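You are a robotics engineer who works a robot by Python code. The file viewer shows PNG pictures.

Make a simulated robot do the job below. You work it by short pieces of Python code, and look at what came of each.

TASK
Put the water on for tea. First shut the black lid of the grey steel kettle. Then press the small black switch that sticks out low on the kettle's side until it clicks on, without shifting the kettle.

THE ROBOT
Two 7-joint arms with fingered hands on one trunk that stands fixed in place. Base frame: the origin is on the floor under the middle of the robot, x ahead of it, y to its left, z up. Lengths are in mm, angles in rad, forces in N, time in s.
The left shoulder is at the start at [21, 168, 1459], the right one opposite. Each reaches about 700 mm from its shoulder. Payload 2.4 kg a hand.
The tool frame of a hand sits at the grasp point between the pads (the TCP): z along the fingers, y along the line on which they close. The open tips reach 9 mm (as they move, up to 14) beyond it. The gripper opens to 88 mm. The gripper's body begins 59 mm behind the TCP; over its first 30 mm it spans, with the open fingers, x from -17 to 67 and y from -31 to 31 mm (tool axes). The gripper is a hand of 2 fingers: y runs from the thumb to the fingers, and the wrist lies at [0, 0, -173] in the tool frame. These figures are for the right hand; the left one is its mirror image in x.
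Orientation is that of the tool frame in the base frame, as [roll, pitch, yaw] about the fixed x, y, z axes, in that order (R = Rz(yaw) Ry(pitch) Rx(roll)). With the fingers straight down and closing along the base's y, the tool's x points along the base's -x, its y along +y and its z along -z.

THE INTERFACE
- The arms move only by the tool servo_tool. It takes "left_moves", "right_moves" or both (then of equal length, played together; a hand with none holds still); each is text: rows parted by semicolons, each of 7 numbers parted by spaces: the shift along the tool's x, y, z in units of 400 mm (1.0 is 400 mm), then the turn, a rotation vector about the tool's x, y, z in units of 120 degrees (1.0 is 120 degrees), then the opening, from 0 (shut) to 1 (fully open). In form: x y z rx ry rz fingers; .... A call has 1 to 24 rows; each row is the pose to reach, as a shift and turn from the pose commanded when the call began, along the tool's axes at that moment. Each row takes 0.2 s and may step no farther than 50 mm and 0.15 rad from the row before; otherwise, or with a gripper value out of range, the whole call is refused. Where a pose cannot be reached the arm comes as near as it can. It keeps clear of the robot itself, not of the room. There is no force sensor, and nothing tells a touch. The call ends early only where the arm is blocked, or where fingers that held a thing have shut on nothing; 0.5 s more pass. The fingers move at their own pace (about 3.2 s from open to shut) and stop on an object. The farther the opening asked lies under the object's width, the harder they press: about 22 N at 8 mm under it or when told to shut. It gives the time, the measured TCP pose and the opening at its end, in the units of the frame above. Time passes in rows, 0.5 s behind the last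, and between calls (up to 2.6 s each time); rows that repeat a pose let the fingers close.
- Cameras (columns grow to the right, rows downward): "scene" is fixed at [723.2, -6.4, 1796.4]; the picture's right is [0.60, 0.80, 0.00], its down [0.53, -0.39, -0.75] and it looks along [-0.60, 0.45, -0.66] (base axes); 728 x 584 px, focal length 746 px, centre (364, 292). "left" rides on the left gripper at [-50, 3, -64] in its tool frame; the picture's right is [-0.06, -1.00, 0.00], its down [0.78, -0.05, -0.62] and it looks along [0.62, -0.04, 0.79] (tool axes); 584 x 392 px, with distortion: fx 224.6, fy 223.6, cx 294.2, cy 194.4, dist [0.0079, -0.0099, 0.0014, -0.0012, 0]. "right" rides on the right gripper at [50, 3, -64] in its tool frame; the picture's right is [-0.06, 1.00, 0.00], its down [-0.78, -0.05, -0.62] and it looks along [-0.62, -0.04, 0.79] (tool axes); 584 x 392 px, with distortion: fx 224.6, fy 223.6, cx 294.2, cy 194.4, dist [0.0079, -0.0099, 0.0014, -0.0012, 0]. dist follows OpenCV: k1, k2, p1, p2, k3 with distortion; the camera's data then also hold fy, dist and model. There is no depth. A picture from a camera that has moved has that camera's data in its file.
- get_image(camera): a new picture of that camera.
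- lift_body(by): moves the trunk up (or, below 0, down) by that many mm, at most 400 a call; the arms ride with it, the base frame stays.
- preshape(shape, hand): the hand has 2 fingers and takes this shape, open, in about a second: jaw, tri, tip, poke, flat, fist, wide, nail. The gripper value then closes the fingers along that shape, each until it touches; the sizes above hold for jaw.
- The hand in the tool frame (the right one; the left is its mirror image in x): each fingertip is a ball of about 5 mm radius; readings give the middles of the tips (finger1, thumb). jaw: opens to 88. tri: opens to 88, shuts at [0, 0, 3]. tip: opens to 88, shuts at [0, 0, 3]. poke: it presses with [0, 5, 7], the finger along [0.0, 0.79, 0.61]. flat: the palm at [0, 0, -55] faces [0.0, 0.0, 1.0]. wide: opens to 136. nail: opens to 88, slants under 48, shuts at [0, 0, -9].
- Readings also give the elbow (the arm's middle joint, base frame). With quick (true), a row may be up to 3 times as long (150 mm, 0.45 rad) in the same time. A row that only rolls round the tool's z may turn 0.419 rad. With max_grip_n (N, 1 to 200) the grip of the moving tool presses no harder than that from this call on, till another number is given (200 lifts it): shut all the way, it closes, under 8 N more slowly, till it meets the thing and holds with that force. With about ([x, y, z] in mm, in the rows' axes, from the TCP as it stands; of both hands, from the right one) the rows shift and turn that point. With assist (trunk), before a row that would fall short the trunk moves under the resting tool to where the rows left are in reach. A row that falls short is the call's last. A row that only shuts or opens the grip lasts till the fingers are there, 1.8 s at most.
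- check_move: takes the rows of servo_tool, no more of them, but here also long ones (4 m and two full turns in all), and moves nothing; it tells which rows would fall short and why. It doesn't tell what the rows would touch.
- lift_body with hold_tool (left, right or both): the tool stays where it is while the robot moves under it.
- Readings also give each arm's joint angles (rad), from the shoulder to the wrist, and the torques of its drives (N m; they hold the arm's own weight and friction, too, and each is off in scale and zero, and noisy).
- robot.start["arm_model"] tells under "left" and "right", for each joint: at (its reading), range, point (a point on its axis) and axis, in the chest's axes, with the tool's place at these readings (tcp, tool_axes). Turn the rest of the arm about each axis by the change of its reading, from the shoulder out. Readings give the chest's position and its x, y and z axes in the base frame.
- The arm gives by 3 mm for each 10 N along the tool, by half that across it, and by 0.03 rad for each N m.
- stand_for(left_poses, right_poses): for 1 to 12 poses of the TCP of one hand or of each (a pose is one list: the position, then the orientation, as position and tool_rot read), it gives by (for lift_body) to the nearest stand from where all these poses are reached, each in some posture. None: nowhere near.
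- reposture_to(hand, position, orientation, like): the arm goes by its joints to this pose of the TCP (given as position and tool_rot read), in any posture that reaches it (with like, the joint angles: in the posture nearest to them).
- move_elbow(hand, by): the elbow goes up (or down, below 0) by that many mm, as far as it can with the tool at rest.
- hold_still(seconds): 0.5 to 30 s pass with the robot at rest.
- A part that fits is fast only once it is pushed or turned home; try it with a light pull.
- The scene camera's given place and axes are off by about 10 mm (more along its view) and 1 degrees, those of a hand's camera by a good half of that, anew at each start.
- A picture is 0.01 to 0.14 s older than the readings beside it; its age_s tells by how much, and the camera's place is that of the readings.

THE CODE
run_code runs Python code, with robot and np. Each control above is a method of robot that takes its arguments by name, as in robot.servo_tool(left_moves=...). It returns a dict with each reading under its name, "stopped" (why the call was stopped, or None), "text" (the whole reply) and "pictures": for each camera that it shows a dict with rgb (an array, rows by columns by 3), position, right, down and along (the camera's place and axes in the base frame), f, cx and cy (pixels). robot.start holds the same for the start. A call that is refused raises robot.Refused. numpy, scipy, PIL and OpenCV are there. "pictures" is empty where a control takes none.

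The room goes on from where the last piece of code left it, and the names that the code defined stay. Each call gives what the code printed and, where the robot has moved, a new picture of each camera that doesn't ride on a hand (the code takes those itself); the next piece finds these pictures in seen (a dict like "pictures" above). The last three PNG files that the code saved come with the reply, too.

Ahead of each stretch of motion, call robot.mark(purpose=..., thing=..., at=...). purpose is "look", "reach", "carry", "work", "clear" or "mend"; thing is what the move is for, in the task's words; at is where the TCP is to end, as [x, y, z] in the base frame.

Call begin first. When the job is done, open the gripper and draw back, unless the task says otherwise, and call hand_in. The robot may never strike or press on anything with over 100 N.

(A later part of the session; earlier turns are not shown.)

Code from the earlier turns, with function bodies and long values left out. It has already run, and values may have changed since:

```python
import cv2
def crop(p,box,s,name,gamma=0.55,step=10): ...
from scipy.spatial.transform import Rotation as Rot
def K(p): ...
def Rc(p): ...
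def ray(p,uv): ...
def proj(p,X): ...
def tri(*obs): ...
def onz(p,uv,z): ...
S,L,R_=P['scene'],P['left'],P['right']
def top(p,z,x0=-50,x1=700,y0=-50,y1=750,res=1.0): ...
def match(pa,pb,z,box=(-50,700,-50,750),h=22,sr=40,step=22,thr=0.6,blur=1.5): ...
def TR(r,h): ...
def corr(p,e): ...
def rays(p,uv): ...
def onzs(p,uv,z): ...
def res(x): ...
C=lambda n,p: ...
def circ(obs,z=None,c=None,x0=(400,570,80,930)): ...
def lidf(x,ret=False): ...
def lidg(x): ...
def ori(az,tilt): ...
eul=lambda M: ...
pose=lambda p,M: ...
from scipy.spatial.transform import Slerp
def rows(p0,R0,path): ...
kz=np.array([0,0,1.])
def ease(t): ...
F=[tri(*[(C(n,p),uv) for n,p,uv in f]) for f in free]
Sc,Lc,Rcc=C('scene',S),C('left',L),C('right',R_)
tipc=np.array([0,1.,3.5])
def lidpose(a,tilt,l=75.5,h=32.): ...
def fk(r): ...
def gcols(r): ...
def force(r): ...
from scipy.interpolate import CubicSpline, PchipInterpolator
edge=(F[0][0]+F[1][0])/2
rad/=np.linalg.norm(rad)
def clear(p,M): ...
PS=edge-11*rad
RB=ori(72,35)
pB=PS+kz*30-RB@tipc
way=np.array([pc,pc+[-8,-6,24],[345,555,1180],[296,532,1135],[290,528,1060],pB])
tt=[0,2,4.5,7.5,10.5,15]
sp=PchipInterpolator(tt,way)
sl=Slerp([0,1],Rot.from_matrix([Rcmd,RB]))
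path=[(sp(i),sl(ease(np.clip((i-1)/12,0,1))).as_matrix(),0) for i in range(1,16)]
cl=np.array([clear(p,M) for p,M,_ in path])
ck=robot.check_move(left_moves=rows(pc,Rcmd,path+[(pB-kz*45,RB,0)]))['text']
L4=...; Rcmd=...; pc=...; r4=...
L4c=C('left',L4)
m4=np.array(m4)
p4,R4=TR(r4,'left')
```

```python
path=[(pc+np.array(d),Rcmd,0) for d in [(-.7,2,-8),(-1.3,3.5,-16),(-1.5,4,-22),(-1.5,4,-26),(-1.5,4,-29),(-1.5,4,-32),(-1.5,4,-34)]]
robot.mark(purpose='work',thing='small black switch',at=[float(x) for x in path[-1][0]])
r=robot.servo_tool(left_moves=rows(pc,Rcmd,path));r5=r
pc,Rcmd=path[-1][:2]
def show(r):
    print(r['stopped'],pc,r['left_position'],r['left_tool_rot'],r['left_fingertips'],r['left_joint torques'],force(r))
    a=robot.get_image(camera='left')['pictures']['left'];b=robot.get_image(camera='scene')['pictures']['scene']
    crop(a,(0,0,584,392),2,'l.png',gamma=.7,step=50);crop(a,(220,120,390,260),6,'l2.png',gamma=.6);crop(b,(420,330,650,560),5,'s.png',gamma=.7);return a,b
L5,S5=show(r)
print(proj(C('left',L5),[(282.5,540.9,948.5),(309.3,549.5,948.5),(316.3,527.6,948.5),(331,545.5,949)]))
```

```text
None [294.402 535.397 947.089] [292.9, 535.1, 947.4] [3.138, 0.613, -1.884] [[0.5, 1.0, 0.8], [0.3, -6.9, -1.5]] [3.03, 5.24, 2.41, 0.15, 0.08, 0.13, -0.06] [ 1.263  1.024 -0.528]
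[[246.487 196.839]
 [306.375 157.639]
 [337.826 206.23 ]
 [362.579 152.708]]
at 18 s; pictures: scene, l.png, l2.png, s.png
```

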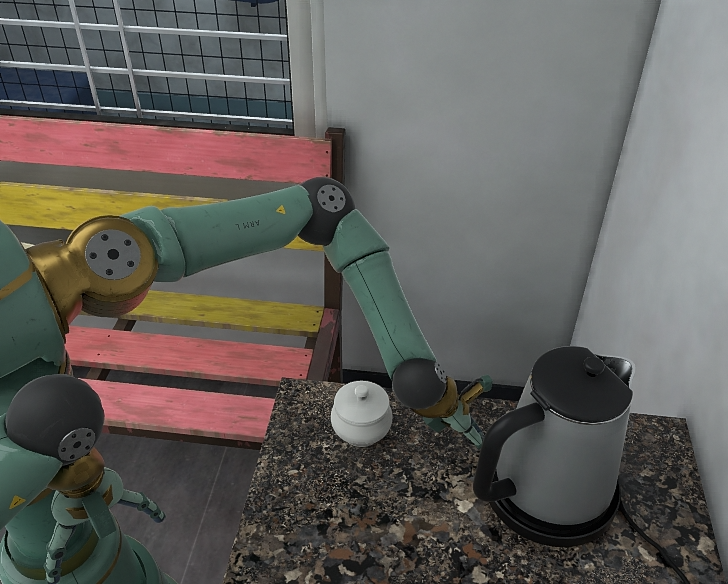

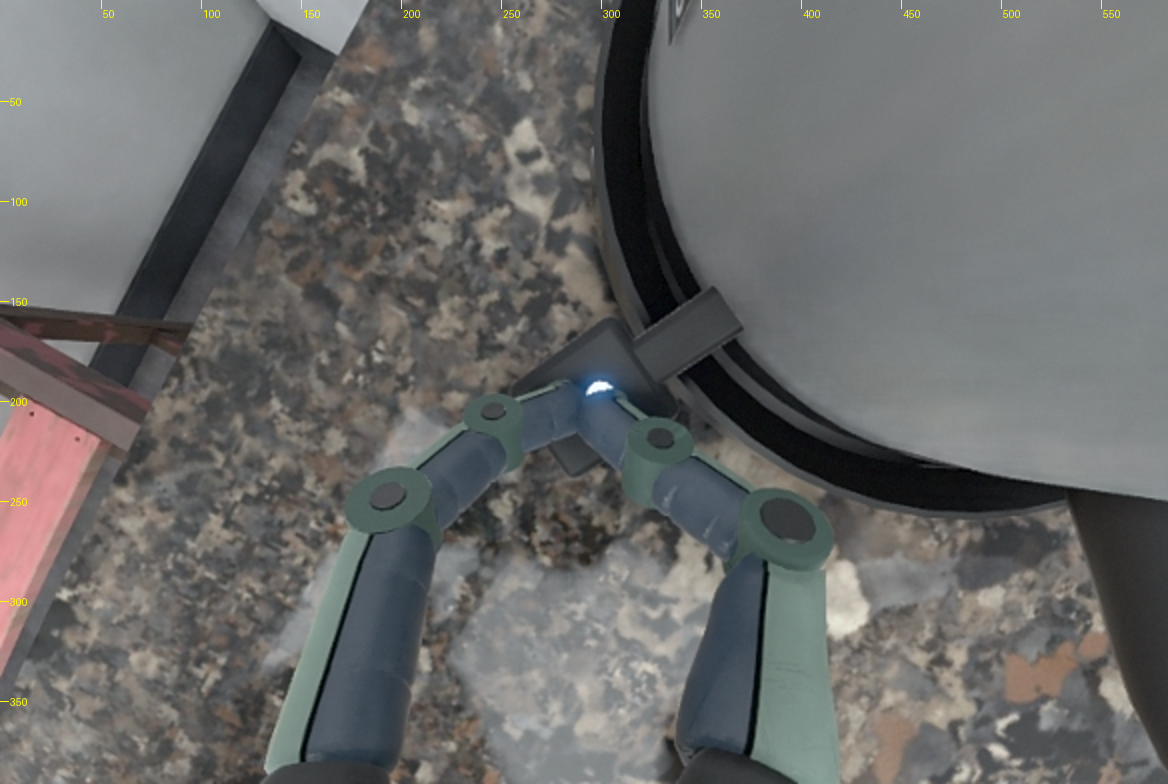

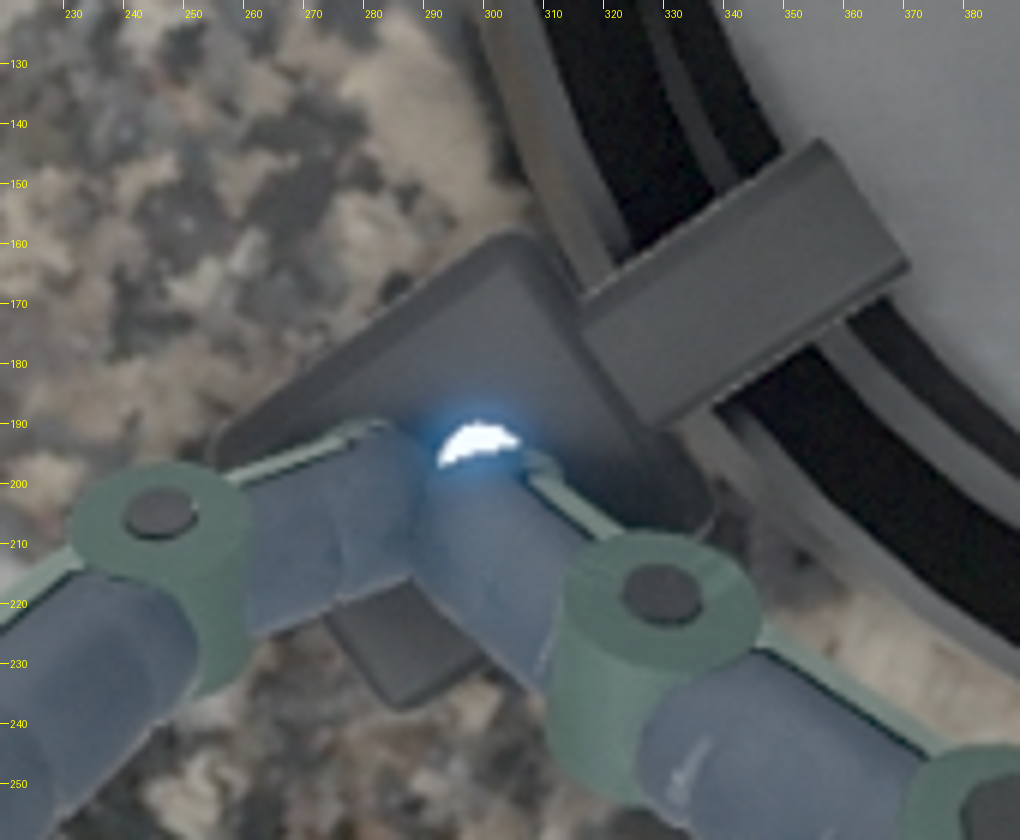

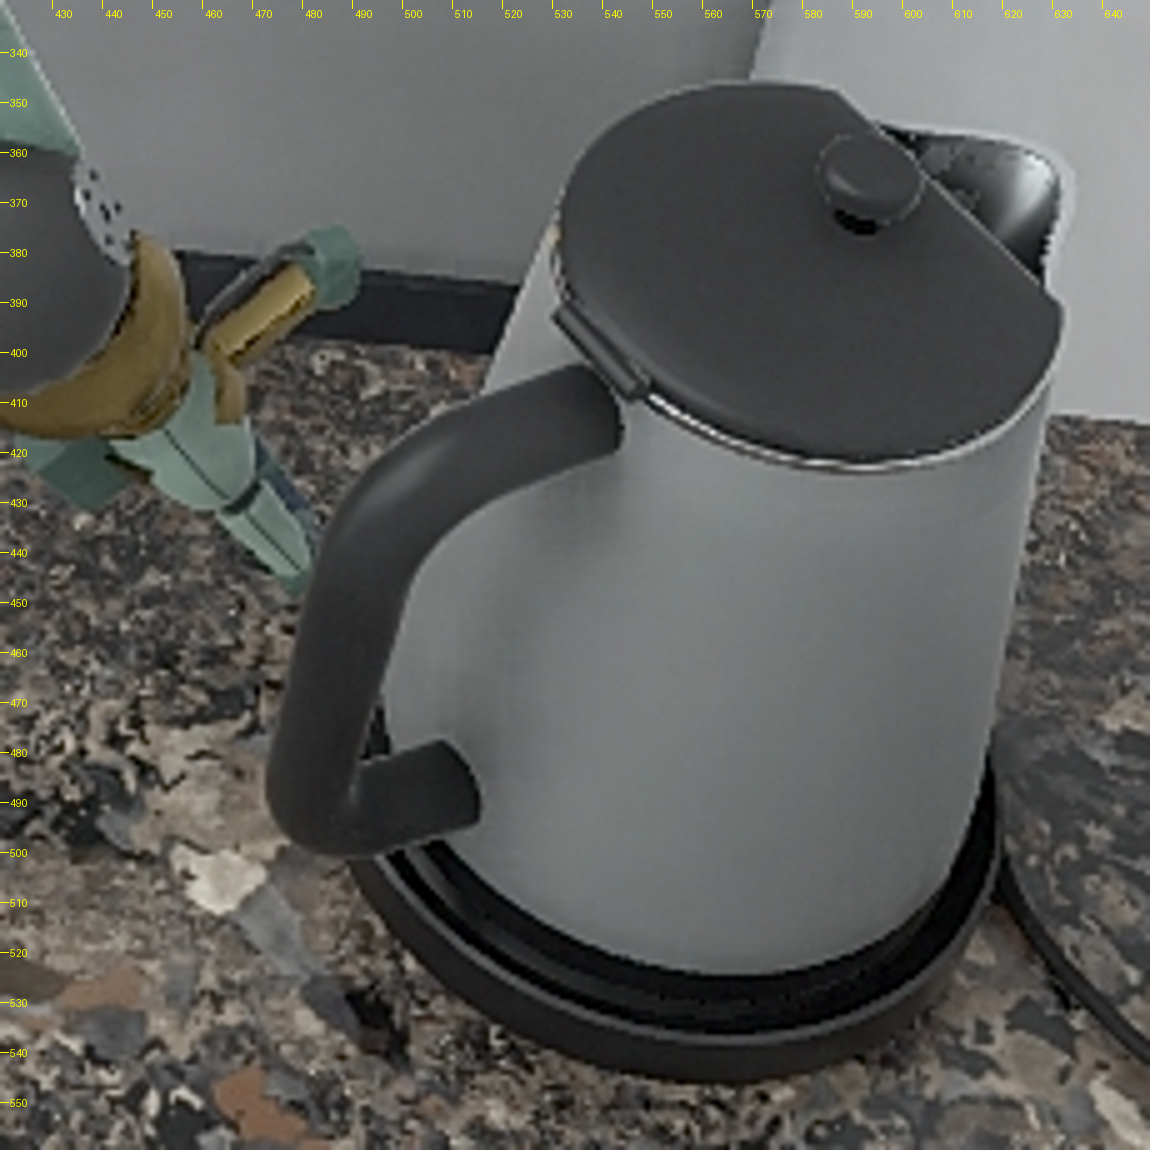

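```python
way=np.array([pc,pc+[-4,-3,25],pc+[-22,-16,85],pc+[-42,-55,160]]);sp=PchipInterpolator([0,2,5,10],way)
path=[(sp(i),Rcmd,float(np.clip((i-2)/7,0,1))) for i in range(1,11)]
cl=np.array([clear(p,M) for p,M,_ in path]);print(cl)
ck=robot.check_move(left_moves=rows(pc,Rcmd,path))['text'];print(ck)
if ck.startswith('every row') and cl.min()>8:
    robot.mark(purpose='clear',thing='small black switch',at=[float(x) for x in path[-1][0]])
    r=robot.servo_tool(left_moves=rows(pc,Rcmd,path));pc,Rcmd=path[-1][:2]
    L6,S6=show(r);print(r['left_opening'])
    g=lambda p:cv2.cvtColor(p['rgb'][450:550,470:630],cv2.COLOR_RGB2GRAY).astype(np.float32)
    print('kettle shift px',cv2.phaseCorrelate(g(S),g(S6)))
    crop(L6,(230,70,400,210),6,'l2.png',gamma=.6)
```

```text
[[ 17.  79.  53.  28.]
 [ 22.  82.  56.  35.]
 [ 30.  88.  61.  34.]
 [ 40.  96.  72.  40.]
 [ 50. 104.  76.  60.]
 [ 58. 111.  78.  55.]
 [ 64. 118.  83.  62.]
 [ 71. 125.  86.  64.]
 [ 78. 132.  89.  78.]
 [ 85. 140.  93.  90.]]
every row is in reach
left fingertips at the last pose, as now bent (base frame): [[251.0, 480.0, 1106.0], [259.0, 477.0, 1108.0]]
None [ 252.402  480.397 1107.089] [251.7, 479.7, 1106.9] [3.139, 0.612, -1.885] [[0.1, 48.8, 4.4], [0.9, -49.6, 3.9]] [1.02, 2.73, 3.15, -0.43, -0.14, -0.03, -0.03] [-0.836 -0.899  0.721]
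86.6
kettle shift px ((0.005977454902378554, 0.0019983845471429618), 0.9915888558626175)
at 20 s; pictures: scene, l.png, s.png, l2.png
```

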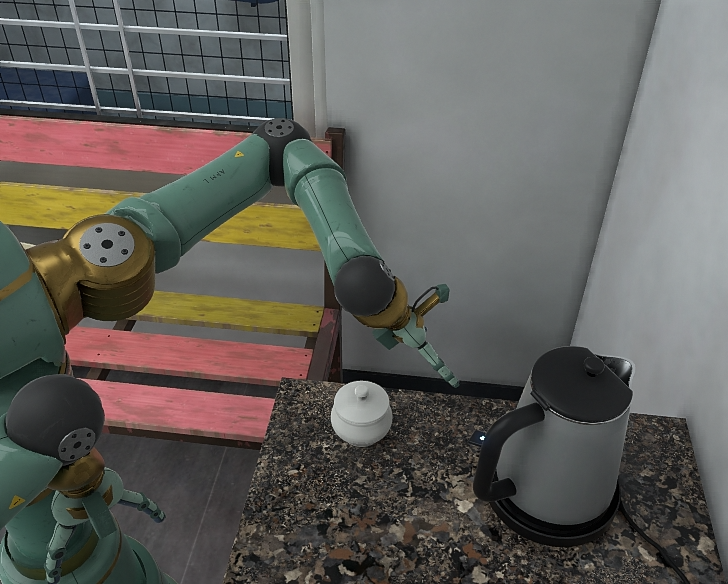

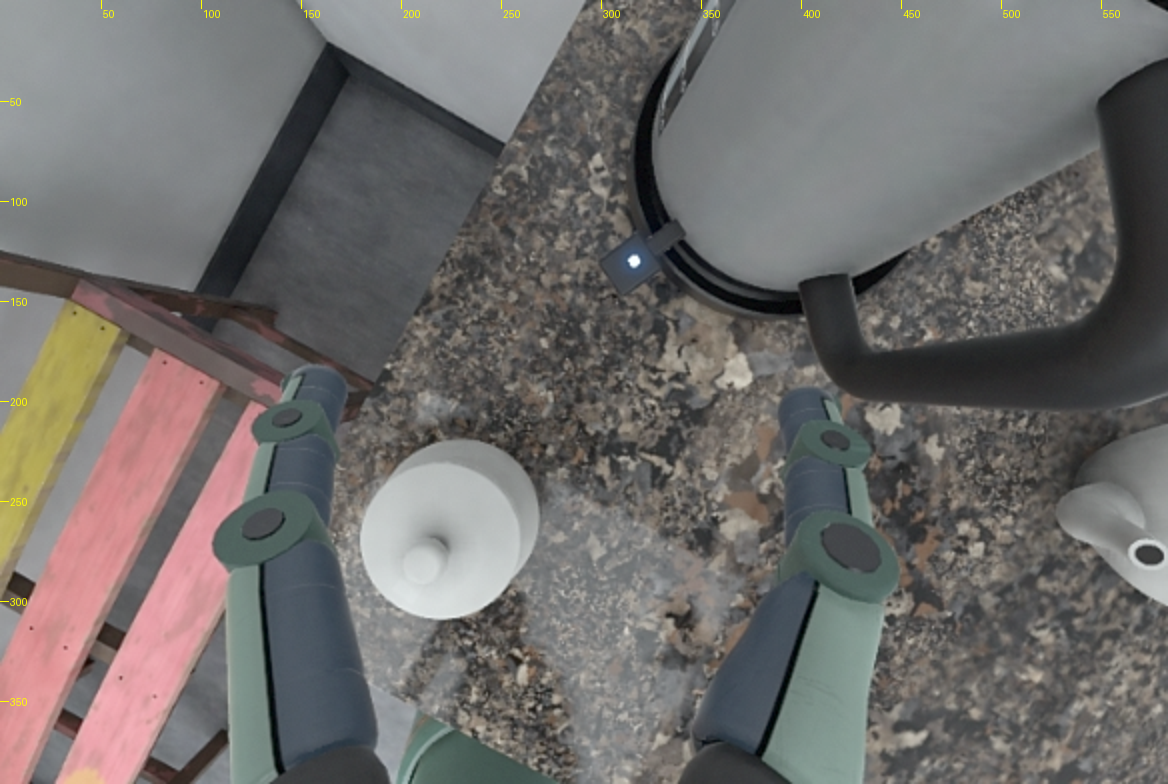

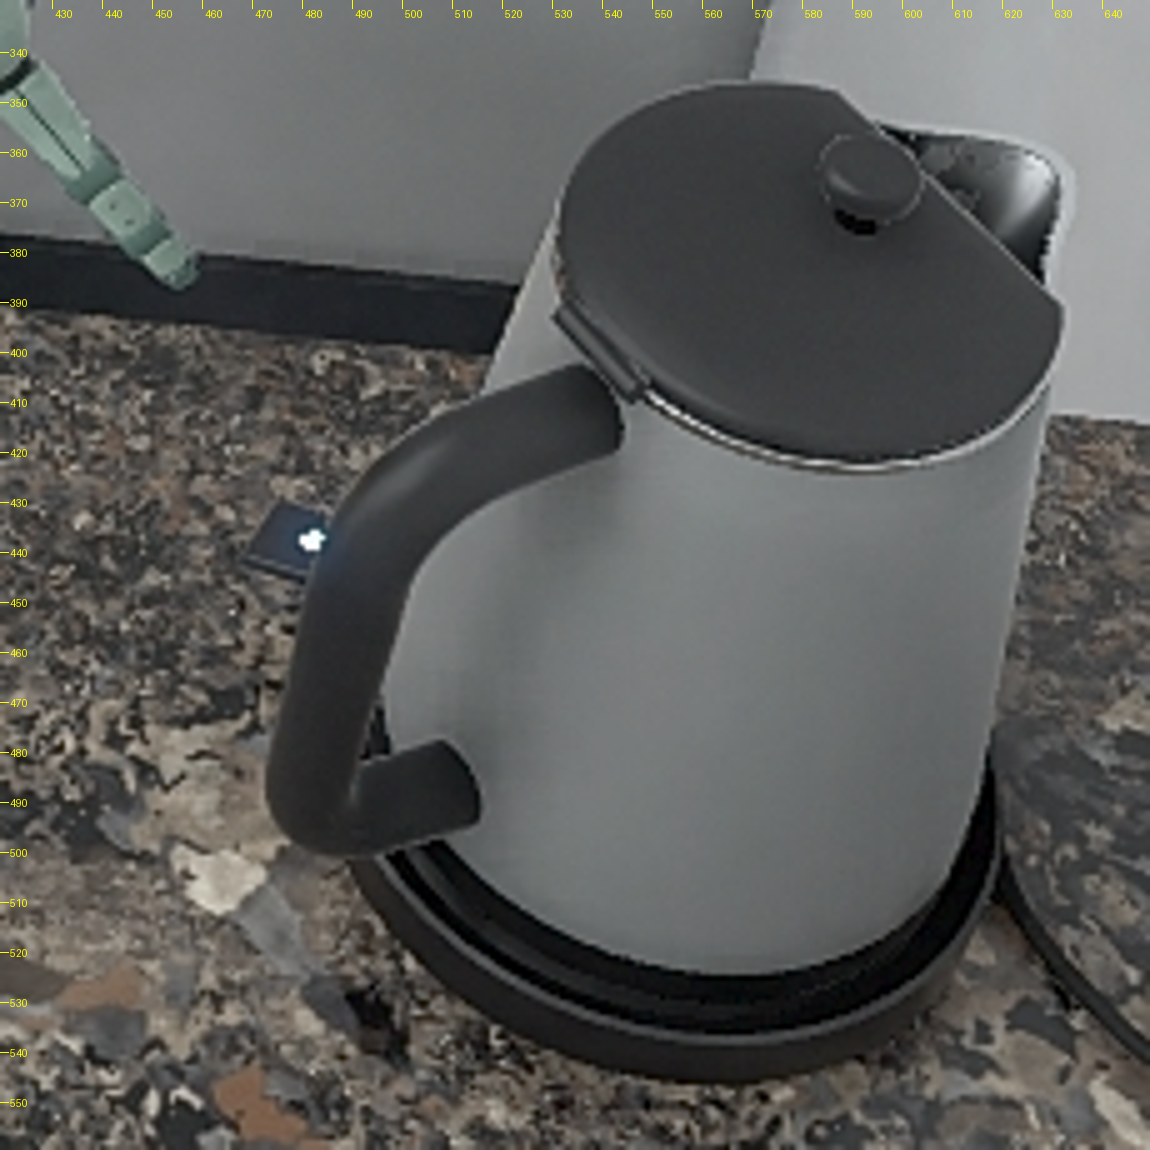

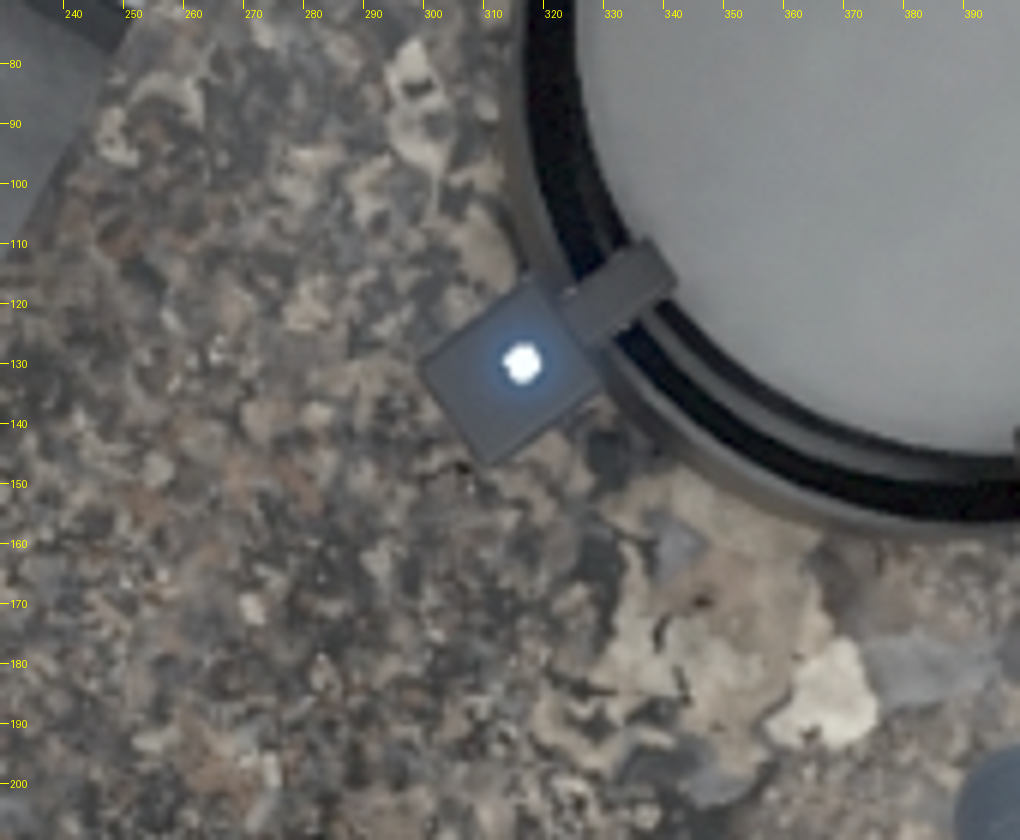

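Request:
hand_in()

```text
Handed in.
```

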